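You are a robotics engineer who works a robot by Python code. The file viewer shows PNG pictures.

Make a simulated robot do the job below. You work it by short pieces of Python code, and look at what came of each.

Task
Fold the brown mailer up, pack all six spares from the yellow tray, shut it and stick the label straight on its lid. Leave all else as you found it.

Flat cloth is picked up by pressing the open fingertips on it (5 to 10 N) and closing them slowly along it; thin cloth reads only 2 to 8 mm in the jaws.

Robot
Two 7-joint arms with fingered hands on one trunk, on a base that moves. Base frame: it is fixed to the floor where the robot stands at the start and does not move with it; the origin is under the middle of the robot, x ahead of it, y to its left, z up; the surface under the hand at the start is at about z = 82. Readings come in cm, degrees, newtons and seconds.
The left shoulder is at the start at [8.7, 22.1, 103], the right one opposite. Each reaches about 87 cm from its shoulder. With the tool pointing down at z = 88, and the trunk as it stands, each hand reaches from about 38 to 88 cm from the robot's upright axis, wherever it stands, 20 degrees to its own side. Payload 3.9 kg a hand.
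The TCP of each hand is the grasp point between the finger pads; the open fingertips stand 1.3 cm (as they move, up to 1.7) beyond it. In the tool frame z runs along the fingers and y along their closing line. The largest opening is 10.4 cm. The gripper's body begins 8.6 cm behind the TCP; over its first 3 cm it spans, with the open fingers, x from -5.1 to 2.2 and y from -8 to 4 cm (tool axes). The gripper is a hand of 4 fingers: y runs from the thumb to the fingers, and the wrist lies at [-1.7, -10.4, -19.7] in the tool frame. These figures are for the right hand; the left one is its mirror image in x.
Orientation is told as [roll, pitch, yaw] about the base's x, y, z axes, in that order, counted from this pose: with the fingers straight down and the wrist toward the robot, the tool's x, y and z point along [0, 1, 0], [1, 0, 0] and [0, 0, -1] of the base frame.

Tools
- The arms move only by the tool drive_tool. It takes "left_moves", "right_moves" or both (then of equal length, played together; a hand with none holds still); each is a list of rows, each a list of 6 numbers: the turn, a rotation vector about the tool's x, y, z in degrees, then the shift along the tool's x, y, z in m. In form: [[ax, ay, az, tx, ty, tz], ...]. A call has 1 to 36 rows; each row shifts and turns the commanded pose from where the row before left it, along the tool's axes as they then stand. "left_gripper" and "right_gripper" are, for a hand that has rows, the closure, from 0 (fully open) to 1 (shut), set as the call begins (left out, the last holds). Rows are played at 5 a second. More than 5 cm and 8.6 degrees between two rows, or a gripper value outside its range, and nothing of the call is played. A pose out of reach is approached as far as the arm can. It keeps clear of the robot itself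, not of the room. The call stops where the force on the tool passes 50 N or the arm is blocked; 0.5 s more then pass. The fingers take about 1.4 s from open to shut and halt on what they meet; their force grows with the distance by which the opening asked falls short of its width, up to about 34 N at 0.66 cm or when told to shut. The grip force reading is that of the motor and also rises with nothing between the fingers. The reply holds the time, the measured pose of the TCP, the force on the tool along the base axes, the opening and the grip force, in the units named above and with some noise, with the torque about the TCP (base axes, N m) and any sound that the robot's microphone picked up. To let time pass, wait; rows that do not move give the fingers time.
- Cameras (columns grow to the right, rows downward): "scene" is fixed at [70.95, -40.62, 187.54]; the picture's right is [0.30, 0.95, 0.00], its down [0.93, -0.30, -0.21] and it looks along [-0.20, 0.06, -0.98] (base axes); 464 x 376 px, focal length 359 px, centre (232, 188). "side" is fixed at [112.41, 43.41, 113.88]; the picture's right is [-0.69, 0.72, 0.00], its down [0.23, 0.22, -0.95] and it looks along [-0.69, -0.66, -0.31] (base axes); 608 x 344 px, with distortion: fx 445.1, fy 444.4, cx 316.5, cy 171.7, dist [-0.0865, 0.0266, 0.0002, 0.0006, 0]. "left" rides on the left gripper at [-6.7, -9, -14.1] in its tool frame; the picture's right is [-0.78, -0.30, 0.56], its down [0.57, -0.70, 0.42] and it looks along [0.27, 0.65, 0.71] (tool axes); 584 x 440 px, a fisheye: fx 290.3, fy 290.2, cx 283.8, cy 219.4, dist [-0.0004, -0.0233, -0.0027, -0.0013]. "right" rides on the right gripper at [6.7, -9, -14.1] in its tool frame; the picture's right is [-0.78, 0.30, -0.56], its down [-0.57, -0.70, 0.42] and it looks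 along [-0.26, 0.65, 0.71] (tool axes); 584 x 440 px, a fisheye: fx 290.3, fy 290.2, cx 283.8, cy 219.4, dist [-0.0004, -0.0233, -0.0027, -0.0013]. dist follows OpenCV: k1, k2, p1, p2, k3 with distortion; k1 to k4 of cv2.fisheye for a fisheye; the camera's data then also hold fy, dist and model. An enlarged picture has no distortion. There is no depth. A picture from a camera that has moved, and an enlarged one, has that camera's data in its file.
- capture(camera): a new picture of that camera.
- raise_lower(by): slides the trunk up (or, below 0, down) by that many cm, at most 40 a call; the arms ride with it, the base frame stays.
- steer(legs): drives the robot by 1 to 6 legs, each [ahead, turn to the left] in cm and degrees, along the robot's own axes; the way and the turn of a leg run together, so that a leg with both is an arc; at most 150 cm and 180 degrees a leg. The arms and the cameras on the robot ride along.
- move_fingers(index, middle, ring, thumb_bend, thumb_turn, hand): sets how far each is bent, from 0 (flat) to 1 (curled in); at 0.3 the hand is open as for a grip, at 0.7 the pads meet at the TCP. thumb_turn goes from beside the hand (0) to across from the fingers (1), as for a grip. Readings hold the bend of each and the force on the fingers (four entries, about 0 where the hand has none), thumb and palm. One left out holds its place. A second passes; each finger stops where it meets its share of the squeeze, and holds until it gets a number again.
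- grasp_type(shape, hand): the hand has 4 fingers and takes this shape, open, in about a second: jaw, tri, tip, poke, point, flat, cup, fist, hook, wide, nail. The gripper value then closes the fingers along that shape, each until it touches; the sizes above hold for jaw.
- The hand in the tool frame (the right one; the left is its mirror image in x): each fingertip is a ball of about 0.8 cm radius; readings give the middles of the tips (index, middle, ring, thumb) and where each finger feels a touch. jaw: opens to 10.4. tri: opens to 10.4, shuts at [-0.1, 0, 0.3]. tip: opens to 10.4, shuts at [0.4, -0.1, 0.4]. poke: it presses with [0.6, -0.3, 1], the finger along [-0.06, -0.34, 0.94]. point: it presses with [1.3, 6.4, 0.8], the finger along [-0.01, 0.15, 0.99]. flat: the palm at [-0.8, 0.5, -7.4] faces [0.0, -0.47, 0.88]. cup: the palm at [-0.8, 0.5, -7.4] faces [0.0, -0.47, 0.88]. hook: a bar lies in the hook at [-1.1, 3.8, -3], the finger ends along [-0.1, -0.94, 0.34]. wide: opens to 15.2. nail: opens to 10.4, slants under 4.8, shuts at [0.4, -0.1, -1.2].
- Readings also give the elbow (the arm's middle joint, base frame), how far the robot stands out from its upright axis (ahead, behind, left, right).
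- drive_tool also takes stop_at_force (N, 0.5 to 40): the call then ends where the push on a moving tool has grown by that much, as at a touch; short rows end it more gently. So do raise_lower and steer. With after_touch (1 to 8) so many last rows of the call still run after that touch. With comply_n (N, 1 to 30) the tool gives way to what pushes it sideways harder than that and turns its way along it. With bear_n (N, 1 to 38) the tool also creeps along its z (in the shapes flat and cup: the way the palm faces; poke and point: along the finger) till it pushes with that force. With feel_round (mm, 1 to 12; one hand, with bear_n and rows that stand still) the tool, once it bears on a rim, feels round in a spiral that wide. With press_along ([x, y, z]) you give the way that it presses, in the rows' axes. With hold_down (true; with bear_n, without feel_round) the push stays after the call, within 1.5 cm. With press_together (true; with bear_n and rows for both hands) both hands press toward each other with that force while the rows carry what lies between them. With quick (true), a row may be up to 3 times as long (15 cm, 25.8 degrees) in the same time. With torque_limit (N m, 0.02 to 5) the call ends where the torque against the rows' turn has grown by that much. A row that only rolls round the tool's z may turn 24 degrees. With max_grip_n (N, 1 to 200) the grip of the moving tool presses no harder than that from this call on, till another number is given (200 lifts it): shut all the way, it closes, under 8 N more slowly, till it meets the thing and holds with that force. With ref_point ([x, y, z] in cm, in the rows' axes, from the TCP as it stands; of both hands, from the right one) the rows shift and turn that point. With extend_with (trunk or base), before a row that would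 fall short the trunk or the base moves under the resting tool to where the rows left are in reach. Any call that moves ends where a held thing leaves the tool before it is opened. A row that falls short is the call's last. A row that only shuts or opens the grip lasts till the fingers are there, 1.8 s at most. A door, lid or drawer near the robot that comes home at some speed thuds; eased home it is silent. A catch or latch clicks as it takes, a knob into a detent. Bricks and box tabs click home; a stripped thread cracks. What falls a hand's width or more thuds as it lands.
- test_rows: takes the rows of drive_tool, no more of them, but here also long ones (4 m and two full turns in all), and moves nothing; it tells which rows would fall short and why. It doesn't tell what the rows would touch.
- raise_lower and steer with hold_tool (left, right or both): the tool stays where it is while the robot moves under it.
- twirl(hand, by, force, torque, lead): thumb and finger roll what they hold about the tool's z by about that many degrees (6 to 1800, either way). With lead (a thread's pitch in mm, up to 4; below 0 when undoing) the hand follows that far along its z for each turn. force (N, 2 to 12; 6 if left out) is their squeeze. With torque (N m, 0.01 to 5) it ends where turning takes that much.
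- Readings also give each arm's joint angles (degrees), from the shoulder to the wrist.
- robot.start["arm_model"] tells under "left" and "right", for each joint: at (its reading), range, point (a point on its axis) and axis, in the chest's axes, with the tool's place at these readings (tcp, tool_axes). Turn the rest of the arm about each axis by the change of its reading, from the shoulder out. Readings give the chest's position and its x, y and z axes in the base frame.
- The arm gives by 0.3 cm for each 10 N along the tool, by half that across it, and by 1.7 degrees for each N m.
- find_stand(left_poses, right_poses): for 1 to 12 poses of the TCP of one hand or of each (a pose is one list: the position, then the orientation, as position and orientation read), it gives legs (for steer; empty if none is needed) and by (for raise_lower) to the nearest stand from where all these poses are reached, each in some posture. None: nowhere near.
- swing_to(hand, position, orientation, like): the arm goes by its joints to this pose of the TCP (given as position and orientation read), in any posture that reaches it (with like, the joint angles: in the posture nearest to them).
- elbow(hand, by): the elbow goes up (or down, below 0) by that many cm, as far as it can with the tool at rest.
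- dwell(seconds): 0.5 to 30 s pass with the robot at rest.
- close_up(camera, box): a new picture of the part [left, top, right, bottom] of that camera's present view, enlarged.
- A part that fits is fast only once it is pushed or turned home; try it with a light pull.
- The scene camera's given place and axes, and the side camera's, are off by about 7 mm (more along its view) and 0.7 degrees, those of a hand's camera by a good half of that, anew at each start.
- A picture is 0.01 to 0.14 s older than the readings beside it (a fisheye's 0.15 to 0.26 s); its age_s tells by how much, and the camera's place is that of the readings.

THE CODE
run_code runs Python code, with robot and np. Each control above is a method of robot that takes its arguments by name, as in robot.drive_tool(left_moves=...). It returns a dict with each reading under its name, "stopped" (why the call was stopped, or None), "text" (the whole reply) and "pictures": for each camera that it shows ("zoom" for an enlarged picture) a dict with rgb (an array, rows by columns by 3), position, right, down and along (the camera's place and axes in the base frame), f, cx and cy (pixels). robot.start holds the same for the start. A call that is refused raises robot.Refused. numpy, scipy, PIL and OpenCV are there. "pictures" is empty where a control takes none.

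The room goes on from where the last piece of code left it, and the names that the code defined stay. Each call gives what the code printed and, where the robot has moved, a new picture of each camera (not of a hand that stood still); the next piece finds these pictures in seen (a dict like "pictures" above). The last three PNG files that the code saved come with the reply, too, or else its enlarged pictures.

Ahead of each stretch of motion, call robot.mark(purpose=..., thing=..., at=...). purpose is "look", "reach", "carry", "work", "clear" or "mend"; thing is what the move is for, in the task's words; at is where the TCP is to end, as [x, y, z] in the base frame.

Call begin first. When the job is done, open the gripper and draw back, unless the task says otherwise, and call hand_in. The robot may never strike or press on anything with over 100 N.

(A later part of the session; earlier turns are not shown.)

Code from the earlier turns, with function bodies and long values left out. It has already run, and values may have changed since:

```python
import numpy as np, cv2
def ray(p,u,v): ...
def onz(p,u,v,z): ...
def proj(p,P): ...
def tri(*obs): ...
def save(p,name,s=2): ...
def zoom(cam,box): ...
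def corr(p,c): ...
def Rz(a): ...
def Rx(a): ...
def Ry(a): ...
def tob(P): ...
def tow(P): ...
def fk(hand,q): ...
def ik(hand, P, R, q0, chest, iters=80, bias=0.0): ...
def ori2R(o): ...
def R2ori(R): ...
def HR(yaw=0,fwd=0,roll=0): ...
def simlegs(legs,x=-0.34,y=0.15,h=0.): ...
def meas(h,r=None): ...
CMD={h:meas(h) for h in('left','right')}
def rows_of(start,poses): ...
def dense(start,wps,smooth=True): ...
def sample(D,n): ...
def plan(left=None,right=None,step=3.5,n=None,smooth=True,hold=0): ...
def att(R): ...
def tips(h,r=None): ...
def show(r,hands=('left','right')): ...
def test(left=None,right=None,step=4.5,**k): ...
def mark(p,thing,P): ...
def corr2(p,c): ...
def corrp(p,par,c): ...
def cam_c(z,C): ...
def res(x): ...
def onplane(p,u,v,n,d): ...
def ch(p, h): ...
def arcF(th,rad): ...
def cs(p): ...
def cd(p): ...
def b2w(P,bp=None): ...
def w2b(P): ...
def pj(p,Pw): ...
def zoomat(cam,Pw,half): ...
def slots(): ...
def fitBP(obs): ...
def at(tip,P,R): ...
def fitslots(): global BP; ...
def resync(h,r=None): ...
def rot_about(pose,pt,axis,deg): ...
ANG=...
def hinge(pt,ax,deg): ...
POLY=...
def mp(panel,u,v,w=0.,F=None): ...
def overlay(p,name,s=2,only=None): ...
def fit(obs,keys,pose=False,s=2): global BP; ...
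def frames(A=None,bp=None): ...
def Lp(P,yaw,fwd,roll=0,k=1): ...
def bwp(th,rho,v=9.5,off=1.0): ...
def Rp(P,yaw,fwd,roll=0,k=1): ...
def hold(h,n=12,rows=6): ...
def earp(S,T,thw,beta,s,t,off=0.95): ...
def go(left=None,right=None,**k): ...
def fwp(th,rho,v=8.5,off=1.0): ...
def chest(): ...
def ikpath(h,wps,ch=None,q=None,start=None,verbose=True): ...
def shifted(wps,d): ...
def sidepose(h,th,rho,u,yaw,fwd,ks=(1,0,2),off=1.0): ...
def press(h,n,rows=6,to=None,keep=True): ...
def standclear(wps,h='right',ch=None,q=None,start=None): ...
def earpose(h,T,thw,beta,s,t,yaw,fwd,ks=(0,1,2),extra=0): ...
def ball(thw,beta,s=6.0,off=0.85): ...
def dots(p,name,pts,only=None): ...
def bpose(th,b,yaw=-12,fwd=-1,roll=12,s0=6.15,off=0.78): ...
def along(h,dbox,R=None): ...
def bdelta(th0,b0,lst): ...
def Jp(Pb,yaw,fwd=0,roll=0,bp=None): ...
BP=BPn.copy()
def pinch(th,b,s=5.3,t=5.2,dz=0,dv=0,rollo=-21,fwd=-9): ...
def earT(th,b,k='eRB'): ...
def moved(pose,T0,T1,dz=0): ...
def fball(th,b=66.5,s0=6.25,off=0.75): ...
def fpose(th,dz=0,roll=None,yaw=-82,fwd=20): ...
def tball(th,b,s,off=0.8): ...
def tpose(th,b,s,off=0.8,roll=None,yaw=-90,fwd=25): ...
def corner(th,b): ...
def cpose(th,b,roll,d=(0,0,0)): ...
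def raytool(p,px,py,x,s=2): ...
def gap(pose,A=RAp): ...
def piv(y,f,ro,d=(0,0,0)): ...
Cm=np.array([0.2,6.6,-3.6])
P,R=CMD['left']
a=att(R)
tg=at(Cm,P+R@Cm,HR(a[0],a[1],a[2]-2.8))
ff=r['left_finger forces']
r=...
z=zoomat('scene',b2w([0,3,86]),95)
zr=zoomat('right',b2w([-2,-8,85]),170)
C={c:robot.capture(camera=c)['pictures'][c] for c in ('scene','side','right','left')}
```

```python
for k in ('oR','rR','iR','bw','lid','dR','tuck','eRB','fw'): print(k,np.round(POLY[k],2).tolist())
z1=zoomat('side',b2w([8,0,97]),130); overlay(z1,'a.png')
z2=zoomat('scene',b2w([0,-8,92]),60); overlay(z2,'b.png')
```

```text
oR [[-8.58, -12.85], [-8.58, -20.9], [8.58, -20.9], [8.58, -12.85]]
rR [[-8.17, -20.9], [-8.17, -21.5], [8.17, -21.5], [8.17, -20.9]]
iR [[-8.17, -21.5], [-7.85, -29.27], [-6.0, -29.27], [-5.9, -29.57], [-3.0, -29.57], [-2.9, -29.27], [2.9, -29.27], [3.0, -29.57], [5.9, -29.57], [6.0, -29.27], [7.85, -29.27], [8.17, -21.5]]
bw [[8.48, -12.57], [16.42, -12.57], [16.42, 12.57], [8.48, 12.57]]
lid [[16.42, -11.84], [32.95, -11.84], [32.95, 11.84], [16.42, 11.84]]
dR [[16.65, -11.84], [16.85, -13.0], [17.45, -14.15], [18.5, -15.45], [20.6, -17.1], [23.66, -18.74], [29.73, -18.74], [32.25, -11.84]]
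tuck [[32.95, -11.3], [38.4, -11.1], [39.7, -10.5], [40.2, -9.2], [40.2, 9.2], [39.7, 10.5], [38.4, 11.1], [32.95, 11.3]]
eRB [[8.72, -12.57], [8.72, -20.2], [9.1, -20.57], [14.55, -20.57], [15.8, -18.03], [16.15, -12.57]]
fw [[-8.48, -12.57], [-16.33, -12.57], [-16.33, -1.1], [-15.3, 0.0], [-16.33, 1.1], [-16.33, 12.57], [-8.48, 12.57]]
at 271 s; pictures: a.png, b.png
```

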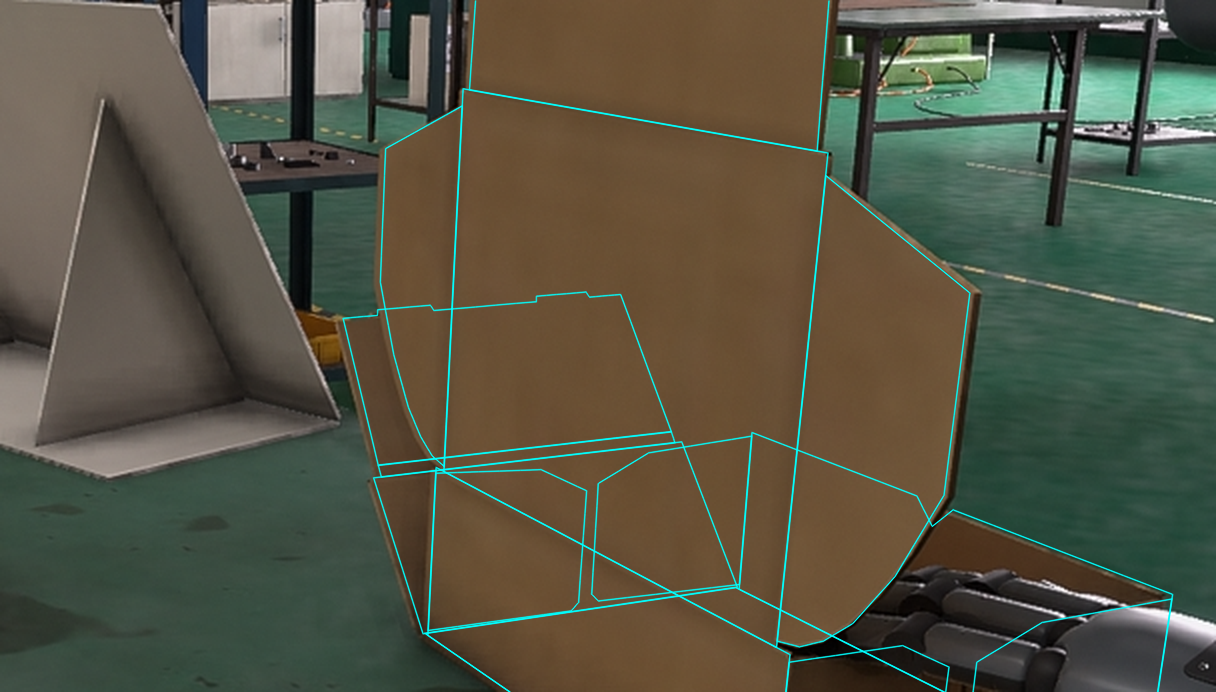

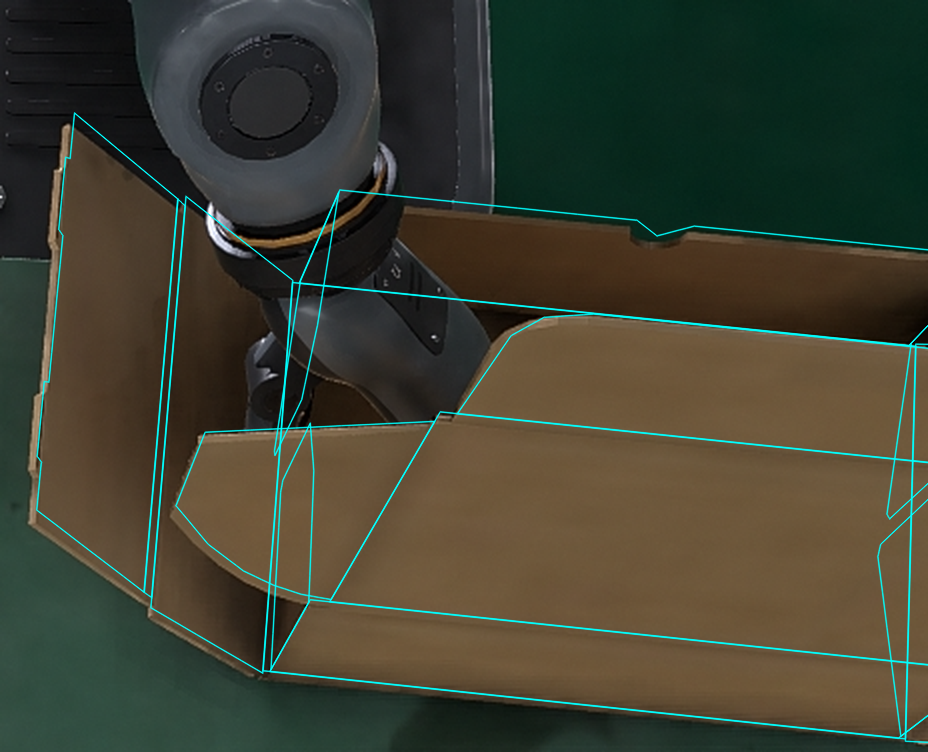

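```python
CMD['right']=meas('right')
print(w2b(CMD['right'][0]), att(CMD['right'][1])-[BP[2],0,0])
FT=np.array([-1.1,3.1,0.7])   # middle fingertip at gripper 0.56
def Fp(Pb,yaw,fwd,roll=0,tip=None):
    R=HR(yaw+BP[2],fwd,roll); return at(FT if tip is None else tip,b2w(Pb),R)
A=[Jp([1.2,-12.3,91.5],84,-7,-18),Jp([-0.5,-17,95.8],82,-2,-10),Fp([0,-20.5,97.6],79,4,-4),Fp([0,-25.3,96.6],77,8,0),Fp([0,-26.2,92.8],76,10,0)]
print(standclear(A)); ikpath('right',A); test(right=A)
def arc(th,rho=16.4,below=1.9,out=1.25):
    t=np.radians(th); return [0,-12.85-rho*np.cos(t)-out,82.15+rho*np.sin(t)-below]
B=[Fp(arc(48),77,10),Fp(arc(60),80,13),Fp(arc(75),84,16),Fp(arc(90,below=2.6),87,18)]
q,_=ikpath('right',A,verbose=False)
print(standclear(B,q=q,start=A[-1])); ikpath('right',B,q=q,start=A[-1])
print([np.round(arc(t),1) for t in (48,60,75,90)])
```

```text
[  2.97 -12.09  86.98] [ 83.59  -9.37 -21.73]
[21.1 21.3 20.1 17.8 15.6 13.2 10.6  9.   7.5]
   [  98.   61. -112.  114.   86.  -22.   -7.] 0.0 [-35. -37. 132.]
   [  92.   79. -100.  115.  122.  -31.  -41.] 0.0 [-42. -44. 131.]
   [ 77.  83. -92. 107. 140. -33. -64.] 0.0 [-44. -46. 128.]
every row is in reach
right fingertips at the last pose, as now bent (base frame): [[27.6, -17.6, 92.8], [29.2, -18.8, 92.8], [30.7, -20.2, 93.1], [25.8, -21.4, 92.1]]
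[ 7.6  8.1  8.8 10. ]
   [ 77.  74. -86. 103. 145. -36. -69.] 0.0 [-40. -44. 127.]
[array([  0. , -25.1,  92.4]), array([  0. , -22.3,  94.5]), array([  0. , -18.3,  96.1]), array([  0. , -14.1,  96.6])]
at 271 s; pictures: scene, side
```

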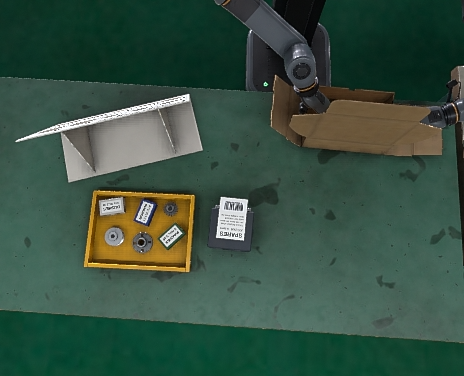

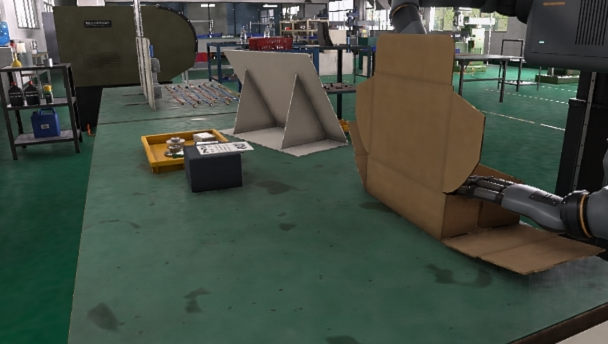

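```python
mark('reach','right side flap of the mailer',A[-1][0])
r=go(right=A,rg=0.56,step=3.0)
print(r['right_fingertips']); print(np.round([w2b(t) for t in tips('right')],2))
z2=zoomat('scene',b2w([0,-12,92]),60); overlay(z2,'b.png')
p=robot.capture(camera='left')['pictures']['left']; save(p,'a.png',2)
p=robot.capture(camera='right')['pictures']['right']; save(p,'c.png',2)
```

```text
t 273.9 stopped None {}
right [-13.36 -20.2   92.82] [70.4 10.2  0. ] cmd-meas [0.22 0.   0.13] F [-1.1 -0.6  0. ] open 4.54 ff [0.1, 0.1, 0.0, 0.0, 0.1, 0.0] elb [-44. -46. 128.] q [ 73.  83. -89. 107. 138. -34. -64.]
  > left_touch: [-, -, [3.98, 7.88, -3.58], [-4.03, 4.91, -4.32]]
  > right joints allow a turn about the tool's z of: [20.0, -150.0]
[[1.04, 3.13, 0.39], [-1.06, 3.01, 0.29], [-3.2, 3.19, -0.1], [0.04, -2.99, 0.27]]
[[ -2.32 -25.73  92.99]
 [ -0.31 -26.36  93.07]
 [  1.79 -26.76  93.48]
 [ -2.78 -31.84  92.02]]
at 274 s; pictures: scene, right, side, b.png, a.png, c.png
```

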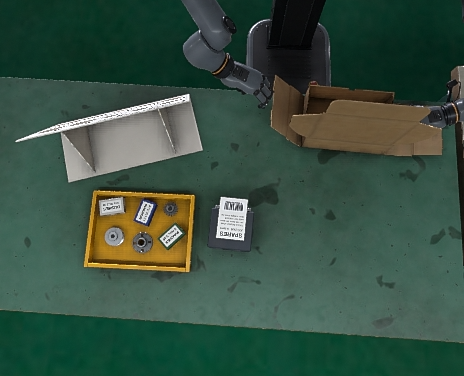

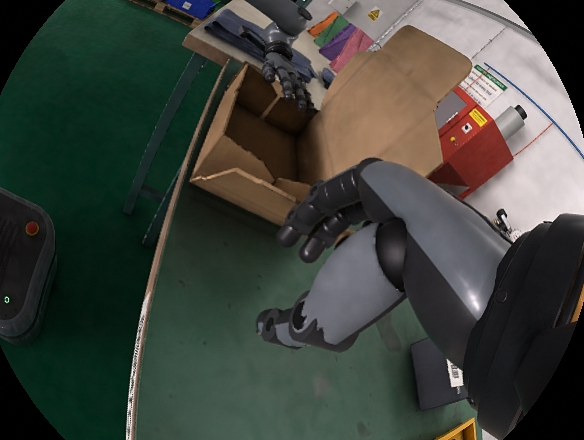

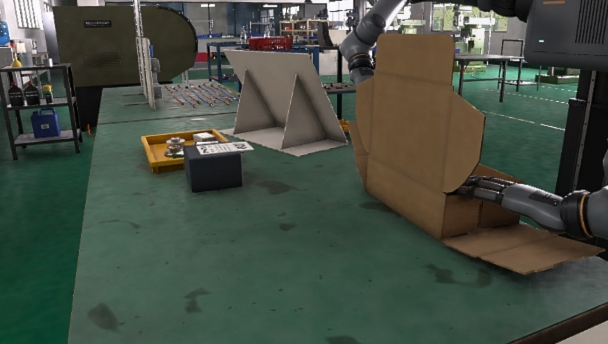

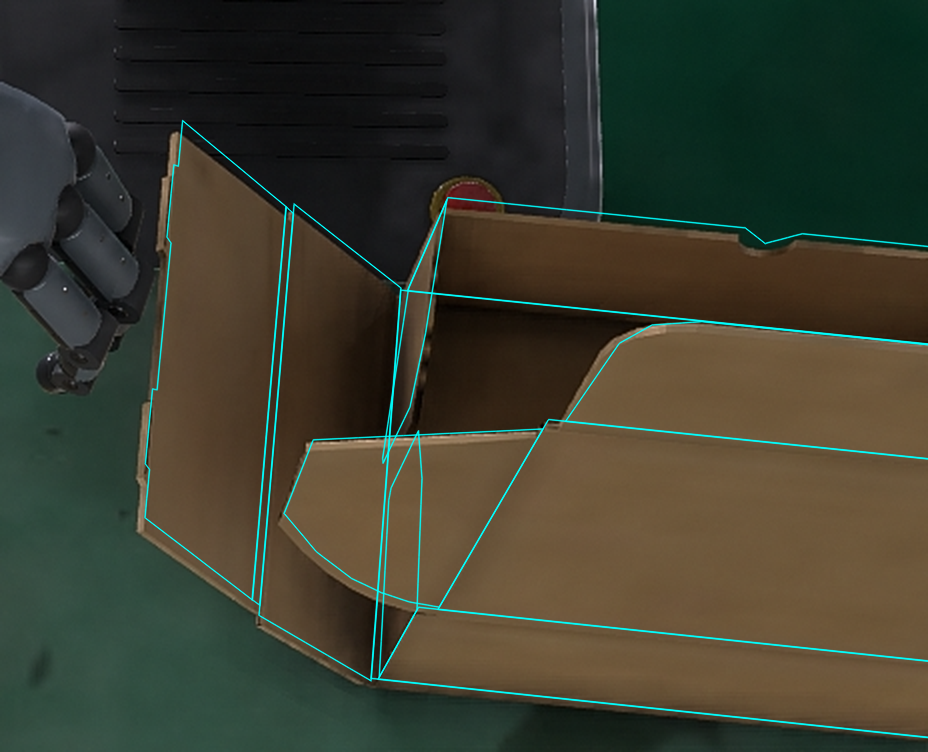

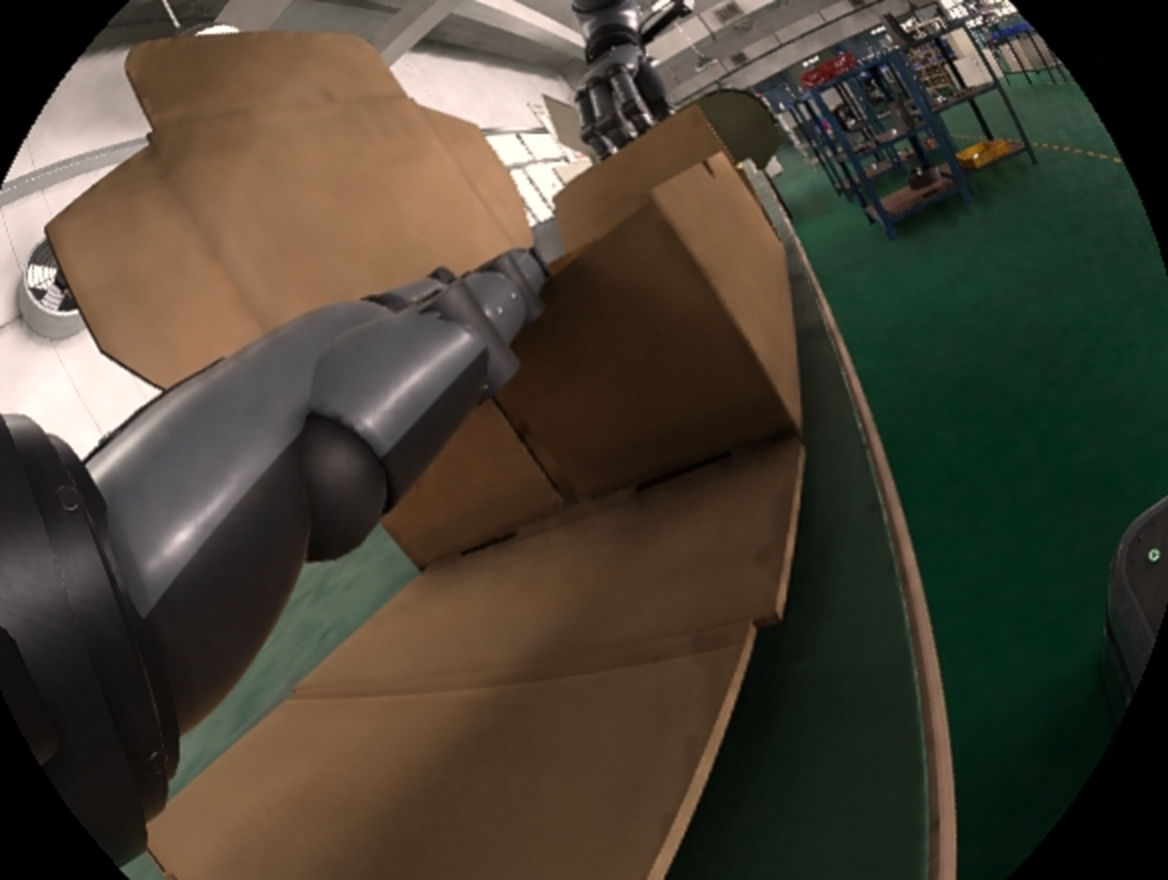

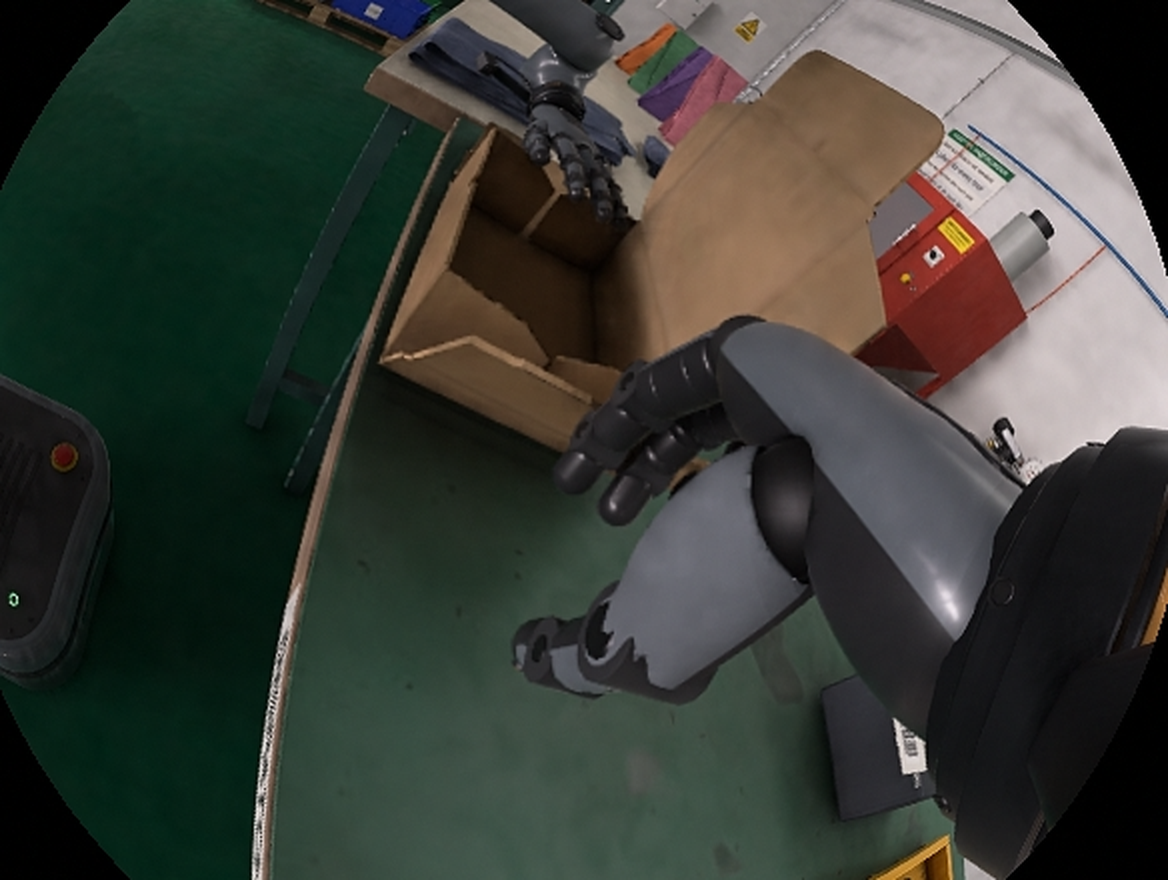

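```python
FT=np.array([-1.06,3.05,0.3])
B=[Fp(arc(50,out=1.5),78,11),Fp(arc(62,out=1.4),81,13),Fp(arc(76,below=2.3),85,16),Fp(arc(88,below=3.0,out=1.1),88,18)]
print(standclear(B))
mark('work','right side flap of the mailer',B[-1][0])
r=go(right=B,step=1.5,stop_at_force=6)
print(np.round([w2b(t) for t in tips('right')],2), r['left_finger forces'], r['left_ft_force'])
ANG['oR']=88;ANG['rR']=2
z2=zoomat('scene',b2w([0,-12,92]),60); overlay(z2,'b.png')
p=robot.capture(camera='left')['pictures']['left']; save(p,'a.png',2)
p=robot.capture(camera='right')['pictures']['right']; save(p,'c.png',2)
```

```text
[7.2 7.8 8.3 9.4]
t 280.1 stopped None {}
right [-11.25  -8.85  94.67] [81.9 18.1 -0.3] cmd-meas [-0.04  0.05  0.21] F [-0.6 -0.7  1.5] open 4.57 ff [0.0, 1.1, 0.1, 0.0, 0.1, 0.0] elb [-39. -43. 124.] q [ 72.  69. -82. 100. 143. -38. -70.]
  > left_touch: [-, -, [3.92, 7.92, -3.5], [-3.71, 5.11, -4.25]]
  > right_touch: [-, [-1.06, 5.06, -0.3], -, -]
  > right joints allow a turn about the tool's z of: [60.0, -150.0]
[[ -2.04 -14.39  95.27]
 [  0.1  -14.58  95.27]
 [  2.19 -14.65  95.77]
 [ -1.24 -20.44  93.41]] [0.1, 0.0, 10.5, 0.1, 5.7, 0.1] [1.7, 0.3, 16.3]
at 280 s; pictures: scene, right, side, b.png, a.png, c.png
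```

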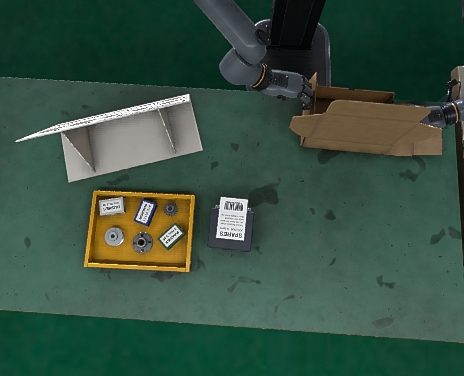

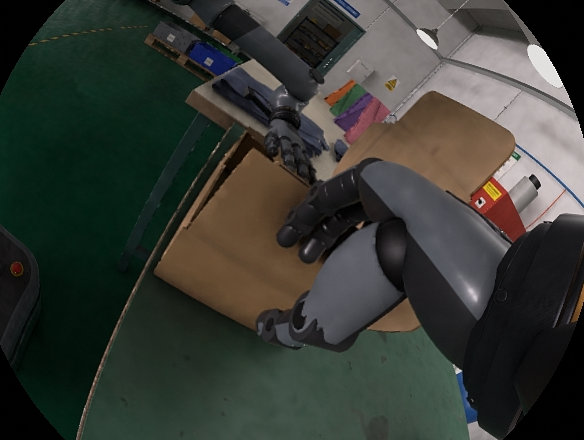

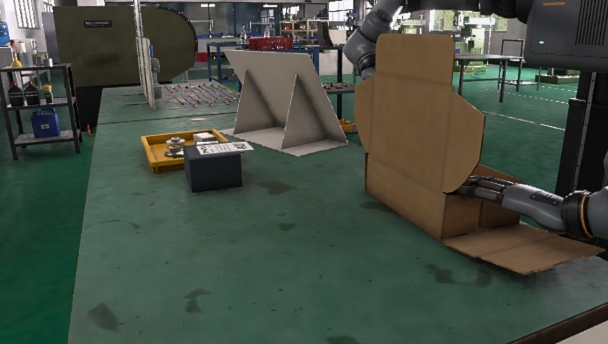

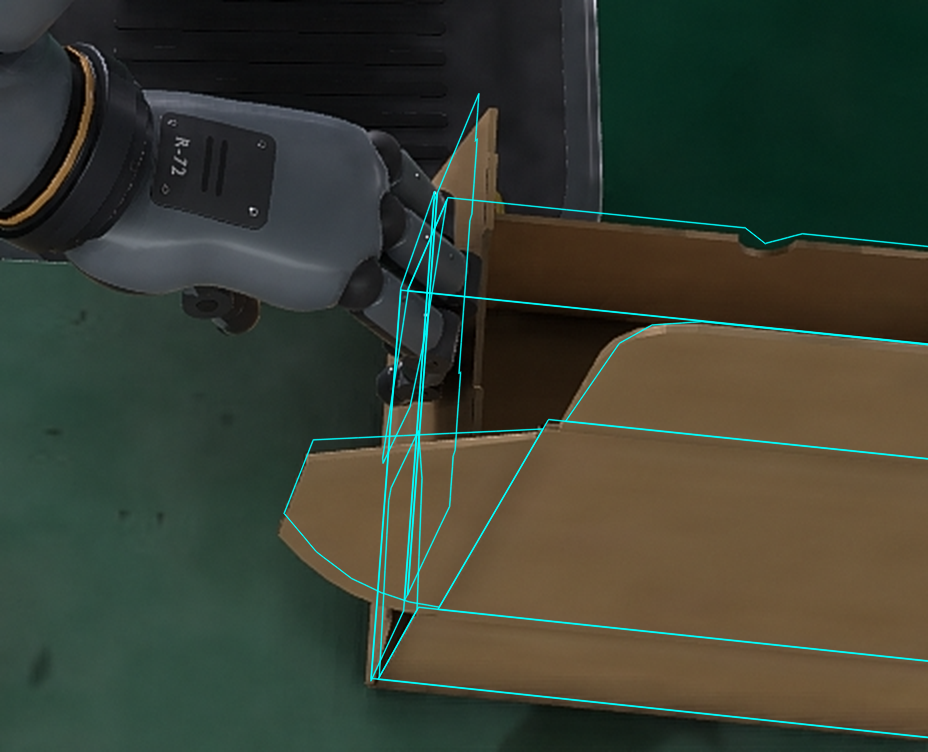

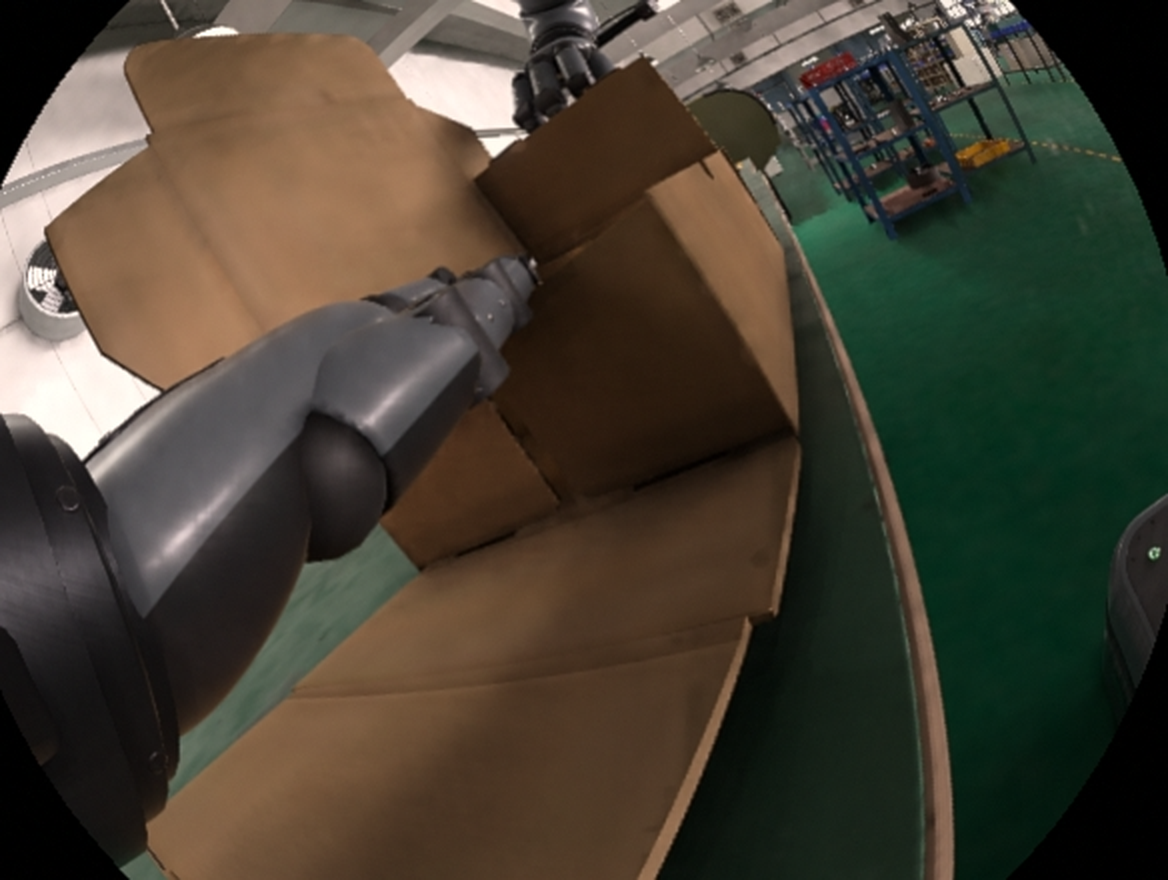

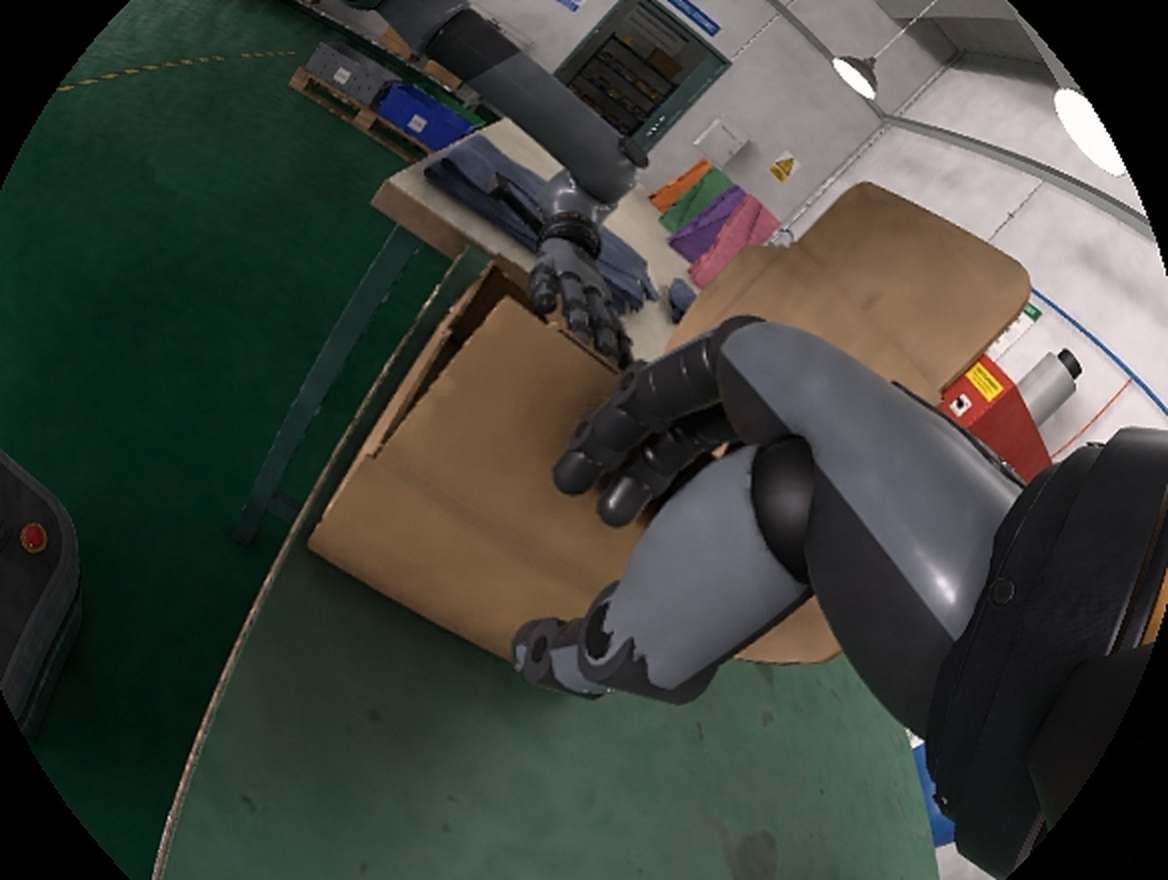

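```python
Cw=[Fp([0,-11.8,94.9],89,18),Fp([0,-9.7,93.6],90,18),Fp([0,-8.9,91.6],90,18),Fp([0,-8.35,89.5],90,17),Fp([0,-8.35,86.2],90,14)]
print(standclear(Cw))
mark('work','right inner wall of the mailer',Cw[-1][0])
r=go(right=Cw,step=1.2,stop_at_force=10)
print(np.round([w2b(t) for t in tips('right')],2), r['left_finger forces'], r['left_ft_force'])
ANG['oR']=90;ANG['rR']=72;ANG['iR']=72
z2=zoomat('scene',b2w([0,-12,92]),60); save(z2,'b.png')
p=robot.capture(camera='left')['pictures']['left']; save(p,'a.png',2)
p=robot.capture(camera='right')['pictures']['right']; save(p,'c.png',2)
```

```text
[11.5 12.5 12.9 13.2]
t 285.6 stopped None {}
right [-10.72  -2.66  85.73] [84.3 14.6 -0.3] cmd-meas [ 0.16 -0.09  0.02] F [0.9 1.2 2.9] open 4.61 ff [0.8, 1.6, 0.0, 0.0, 0.0, 0.0] elb [-34. -37. 119.] q [ 69.  52. -86.  90. 135. -32. -68.]
  > left_touch: [-, -, [3.87, 7.72, -3.72], [-3.65, 4.37, -4.64]]
  > right_touch: [[1.04, 2.48, 0.56], [-1.07, 2.34, 0.58], -, -]
  > right joints allow a turn about the tool's z of: [50.0, -140.0]
[[ -2.28  -8.19  86.14]
 [ -0.12  -8.3   86.17]
 [  1.96  -8.24  86.65]
 [ -1.22 -14.3   84.65]] [0.1, 0.0, 3.3, 0.1, 11.6, 0.0] [-1.1, 1.3, 14.7]
at 286 s; pictures: scene, right, side, b.png, a.png, c.png
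```

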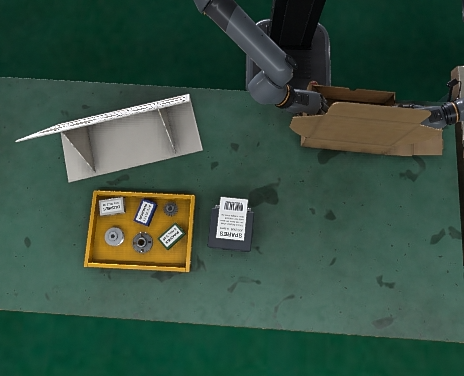

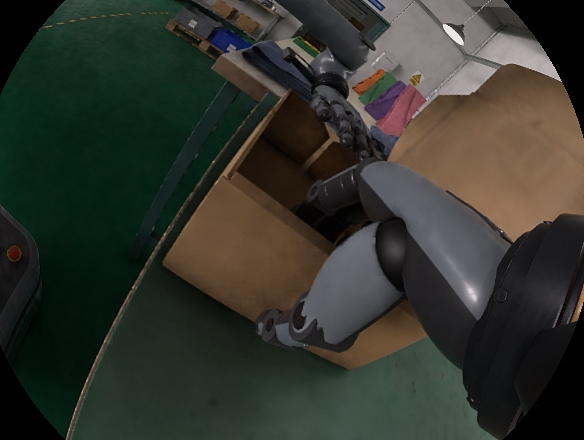

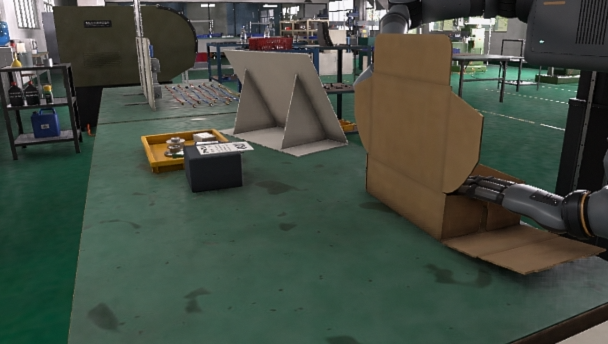

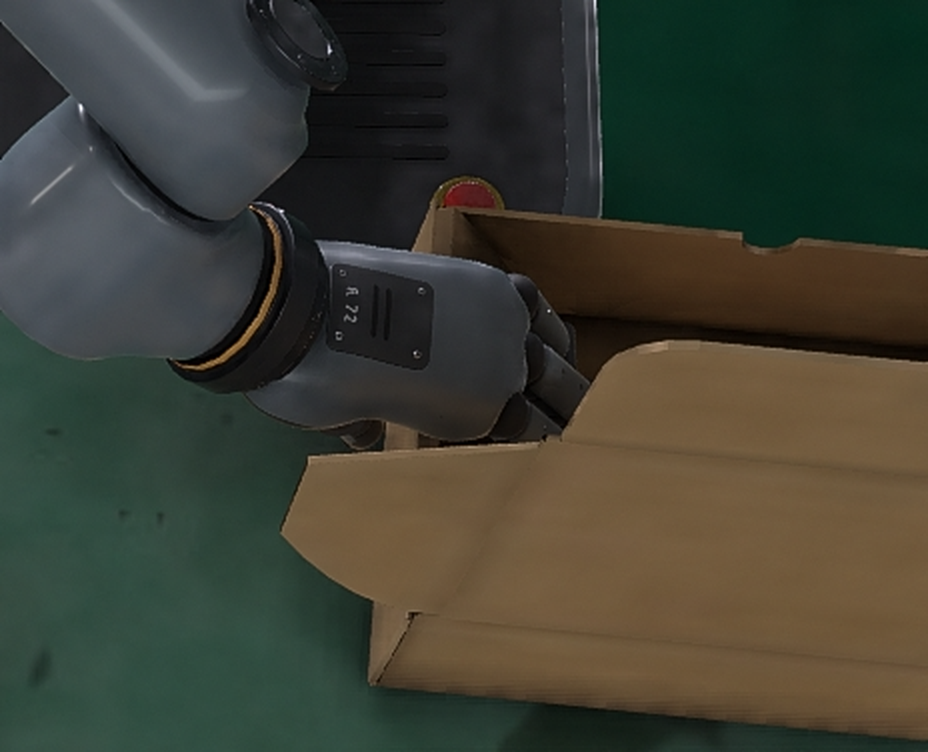

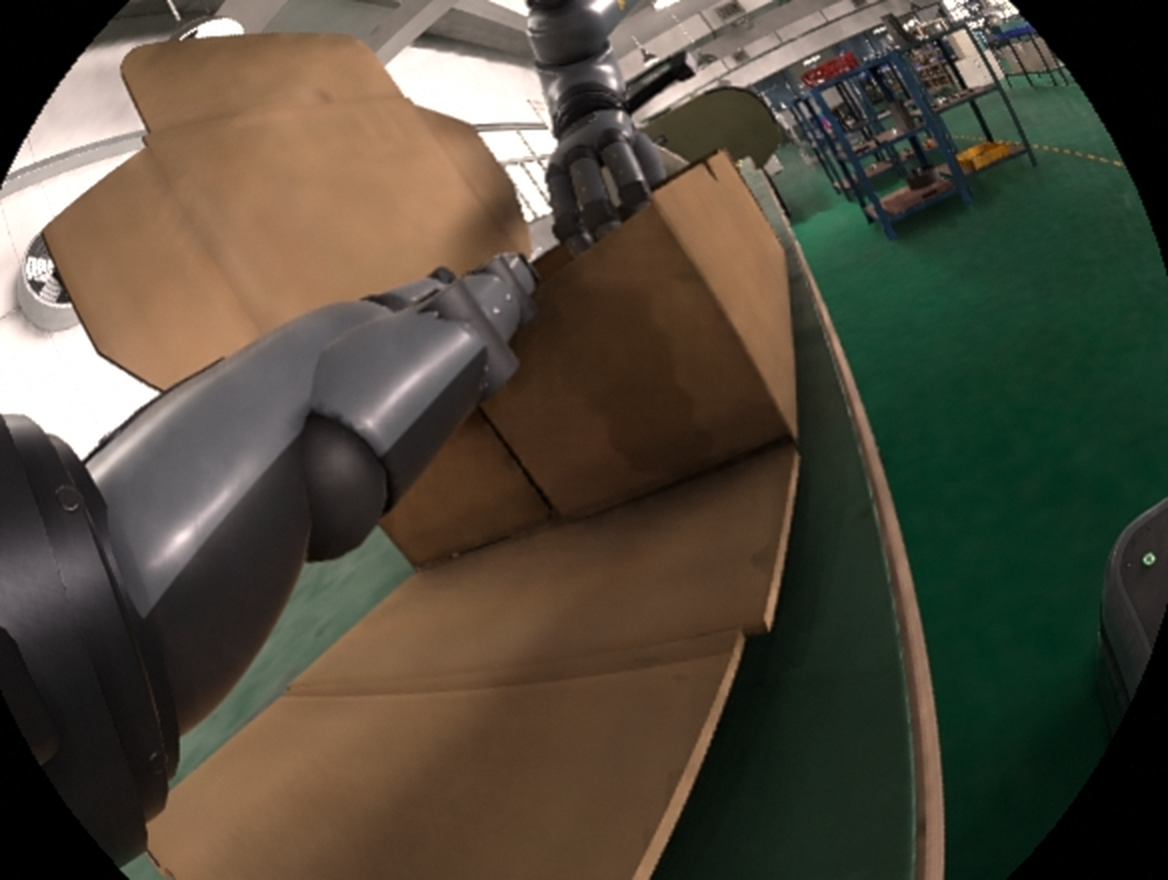

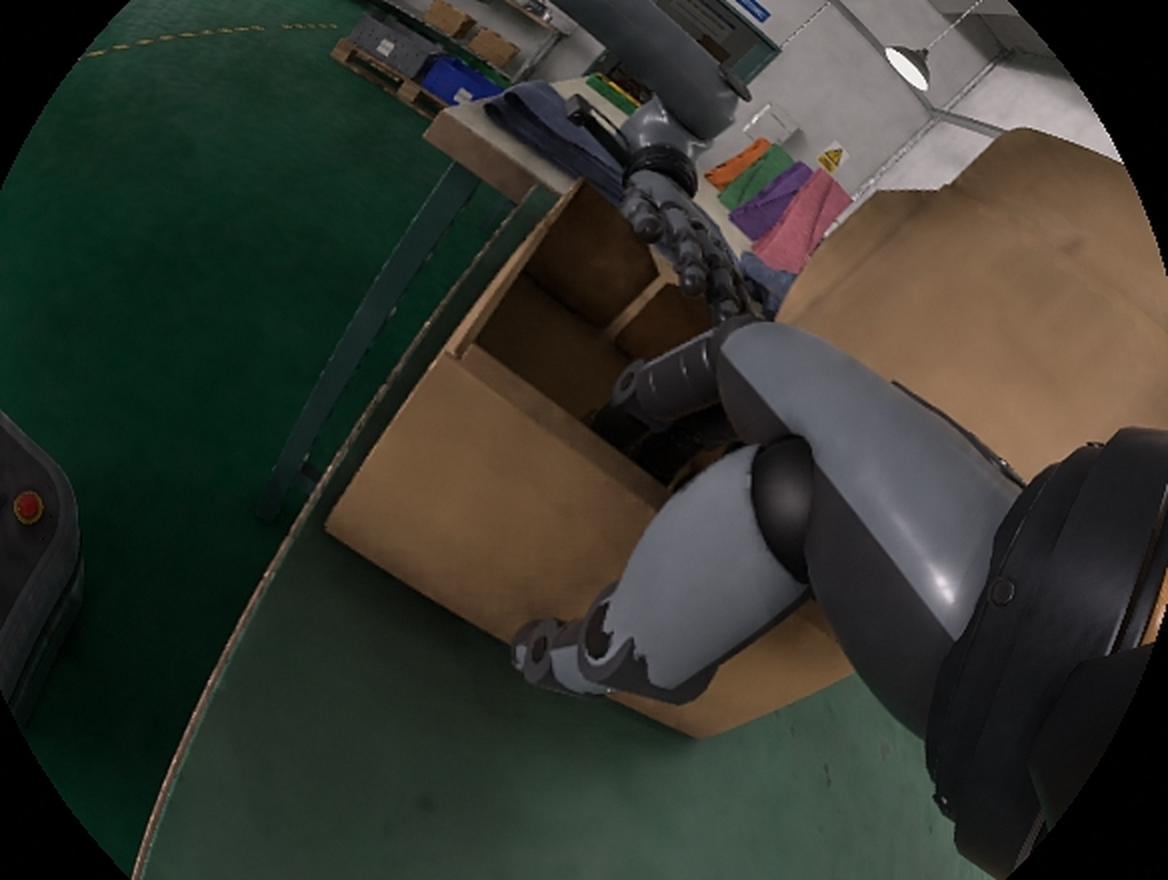

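```python
G=Jp([-1.2,-12.55,85.0],90,2)
mark('work','right inner wall of the mailer',G[0])
r=go(right=[G],n=4,hold=3,rg=1.0,max_grip_n=12)
print(r['text'])
print(np.round([w2b(t) for t in tips('right')],2))
z2=zoomat('scene',b2w([0,-12,92]),60); save(z2,'b.png')
p=robot.capture(camera='right')['pictures']['right']; save(p,'c.png',2)
```

```text
t 287.5 stopped None {}
right [-10.91  -3.94  84.82] [84.5  2.5 -0.3] cmd-meas [0.09 0.05 0.18] F [0.6 1.  0.7] open 3.34 ff [0.5, 0.6, 0.9, 0.0, 0.0, 0.1] elb [-32. -35. 123.] q [  81.   49. -100.   92.  127.  -30.  -54.]
  > left_mean force: [-0.68, 1.42, 15.65]
  > left_touch: [-, -, [3.89, 7.6, -3.75], [-3.58, 4.36, -4.66]]
  > right_mean force: [1.01, 1.41, 1.26]
  > right_touch: [[1.01, 2.5, 0.57], [-1.18, 2.45, 0.61], [-3.09, 2.43, 0.28], -]
  > right joints allow a turn about the tool's z of: [40.0, -140.0]
t: 287.5
left_position: [46.16, 19.86, 82.76]
left_orientation: [-6.9, -32.5, -90.8]
left_ft_force: [-0.9, 1.2, 15.8]
left_mean force: [-0.68, 1.42, 15.65]
left_still pressing with: 16
left_torque: [-0.5, -0.09, 0.02]
left_opening: 9.6
left_gripper_force: 0.0
left_shape: flat
left_bend: [0.0, 0.0, 0.01, 0.72, 0.0]
left_finger forces: [0.0, 0.0, 7.1, 0.0, 7.9, 0.1]
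left_fingertips: [[-1.62, 9.58, -2.42], [1.2, 10.5, -1.93], [3.97, 9.61, -2.36], [-3.73, 5.74, -4.76]]
left_touch: [-, -, [3.89, 7.6, -3.75], [-3.58, 4.36, -4.66]]
left_joint angles: [27.4, 40.0, -15.8, 62.4, 114.9, -75.6, -83.3]
left_elbow: [17.63, 46.71, 103.81]
right_position: [34.3, -4.93, 84.82]
right_orientation: [-0.3, -2.5, 66.2]
right_ft_force: [0.9, 0.8, 0.7]
right_mean force: [1.01, 1.41, 1.26]
right_torque: [0.09, -0.03, -0.01]
right_opening: 3.34
right_gripper_force: 0.0
right_shape: jaw
right_bend: [0.51, 0.52, 0.53, 0.65, 1.0]
right_finger forces: [0.5, 0.6, 0.9, 0.0, 0.0, 0.1]
right_fingertips: [[0.97, 3.18, 0.46], [-1.14, 3.18, 0.37], [-3.19, 2.87, 0.05], [0.0, -1.47, 0.29]]
right_touch: [[1.01, 2.5, 0.57], [-1.18, 2.45, 0.61], [-3.09, 2.43, 0.28], -]
right_joint angles: [81.4, 49.2, -99.7, 91.8, 127.1, -30.0, -53.9]
right_elbow: [4.45, -27.34, 123.39]
right joints allow a turn about the tool's z of: [40.0, -140.0]
trunk travel left (down, up): [-67.6, 26.4]
robot x, y, heading: [-16.31, 17.19, -19.2]
stands out: [65.7, 23.7, 47.4, 43.3]
chest position: [-16.83, 17.58, 122.27]
chest axes: [[0.944, -0.3299, 0.002], [0.3299, 0.944, 0.0003], [-0.002, 0.0003, 1.0]]
[[ -2.27  -9.42  84.49]
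 [ -0.16  -9.41  84.6 ]
 [  1.89  -9.72  84.91]
 [ -1.27 -14.06  84.47]]
at 288 s; pictures: scene, right, side, b.png, c.png
```

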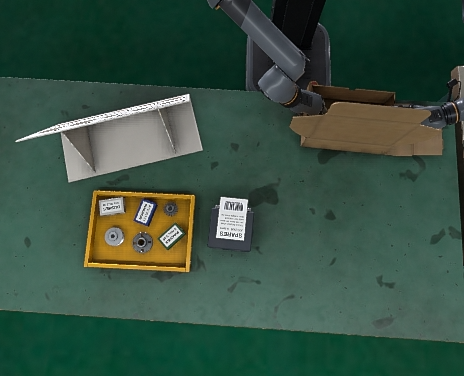

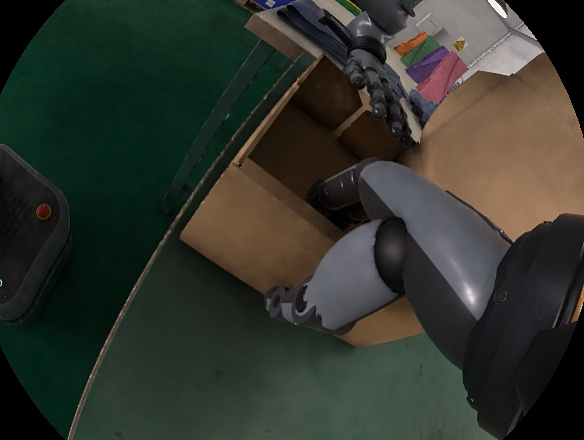

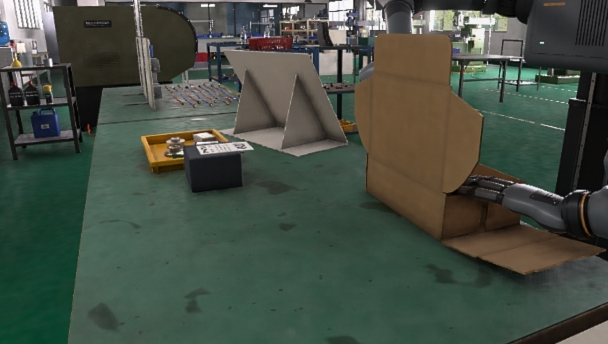

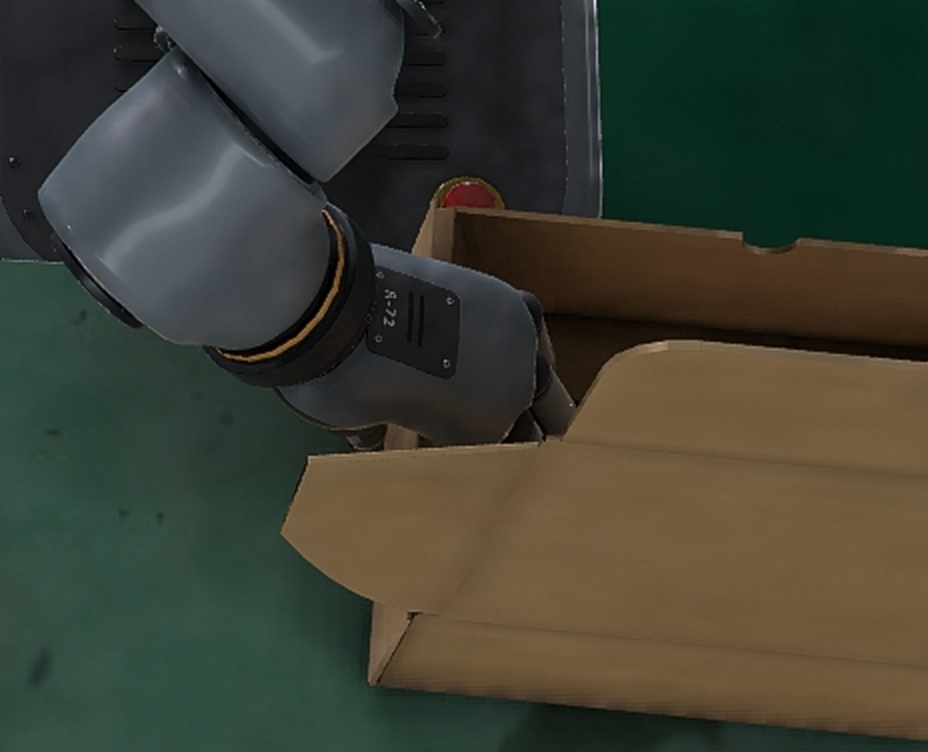

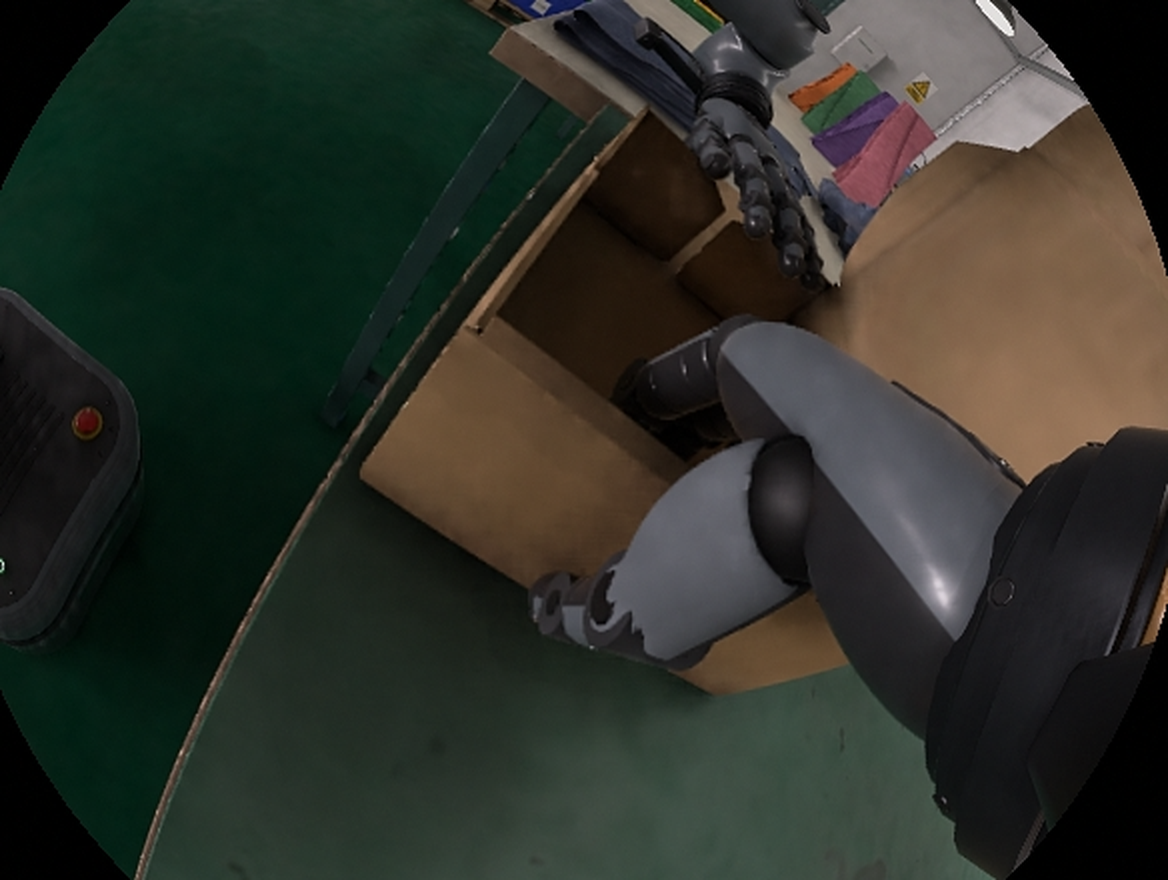

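```python
r=go(right=[CMD['right']],n=4,rg=1.0,check=False)
print(r['right_fingertips'],r['right_bend'],r['right_gripper_force'])
print(np.round([w2b(t) for t in tips('right')],2))
print([l for l in r['text'].split('\n') if 'ound' in l or 'click' in l or 'hear' in l])
p=robot.capture(camera='right')['pictures']['right']; save(p,'c.png',2)
```

```text
t 289.2 stopped None {}
right [-10.91  -4.38  84.67] [84.4  2.3 -0.2] cmd-meas [0.09 0.49 0.33] F [-0.4 -4.6  0.2] open 2.65 ff [1.8, 0.1, 0.1, 0.1, 6.5, 0.0] elb [-32. -35. 123.] q [  81.   49. -100.   92.  127.  -30.  -54.]
  > left_mean force: [-0.85, 1.51, 15.49]
  > left_touch: [-, -, [3.9, 7.56, -3.73], [-3.47, 4.4, -4.68]]
  > right_mean force: [-0.43, -1.69, 0.77]
  > right_touch: [[0.89, 1.94, 0.39], -, -, [-0.02, 0.08, 0.05]]
  > right joints allow a turn about the tool's z of: [40.0, -140.0]
[[0.89, 2.44, 0.31], [-1.1, 2.79, 0.3], [-3.2, 2.61, 0.03], [-0.04, -0.73, 0.08]] [0.57, 0.56, 0.56, 0.63, 1.0] 12.4
[[ -2.14 -10.6   84.46]
 [ -0.15 -10.24  84.49]
 [  1.95 -10.42  84.76]
 [ -1.19 -13.78  84.56]]
[]
at 289 s; pictures: scene, right, side, c.png
```

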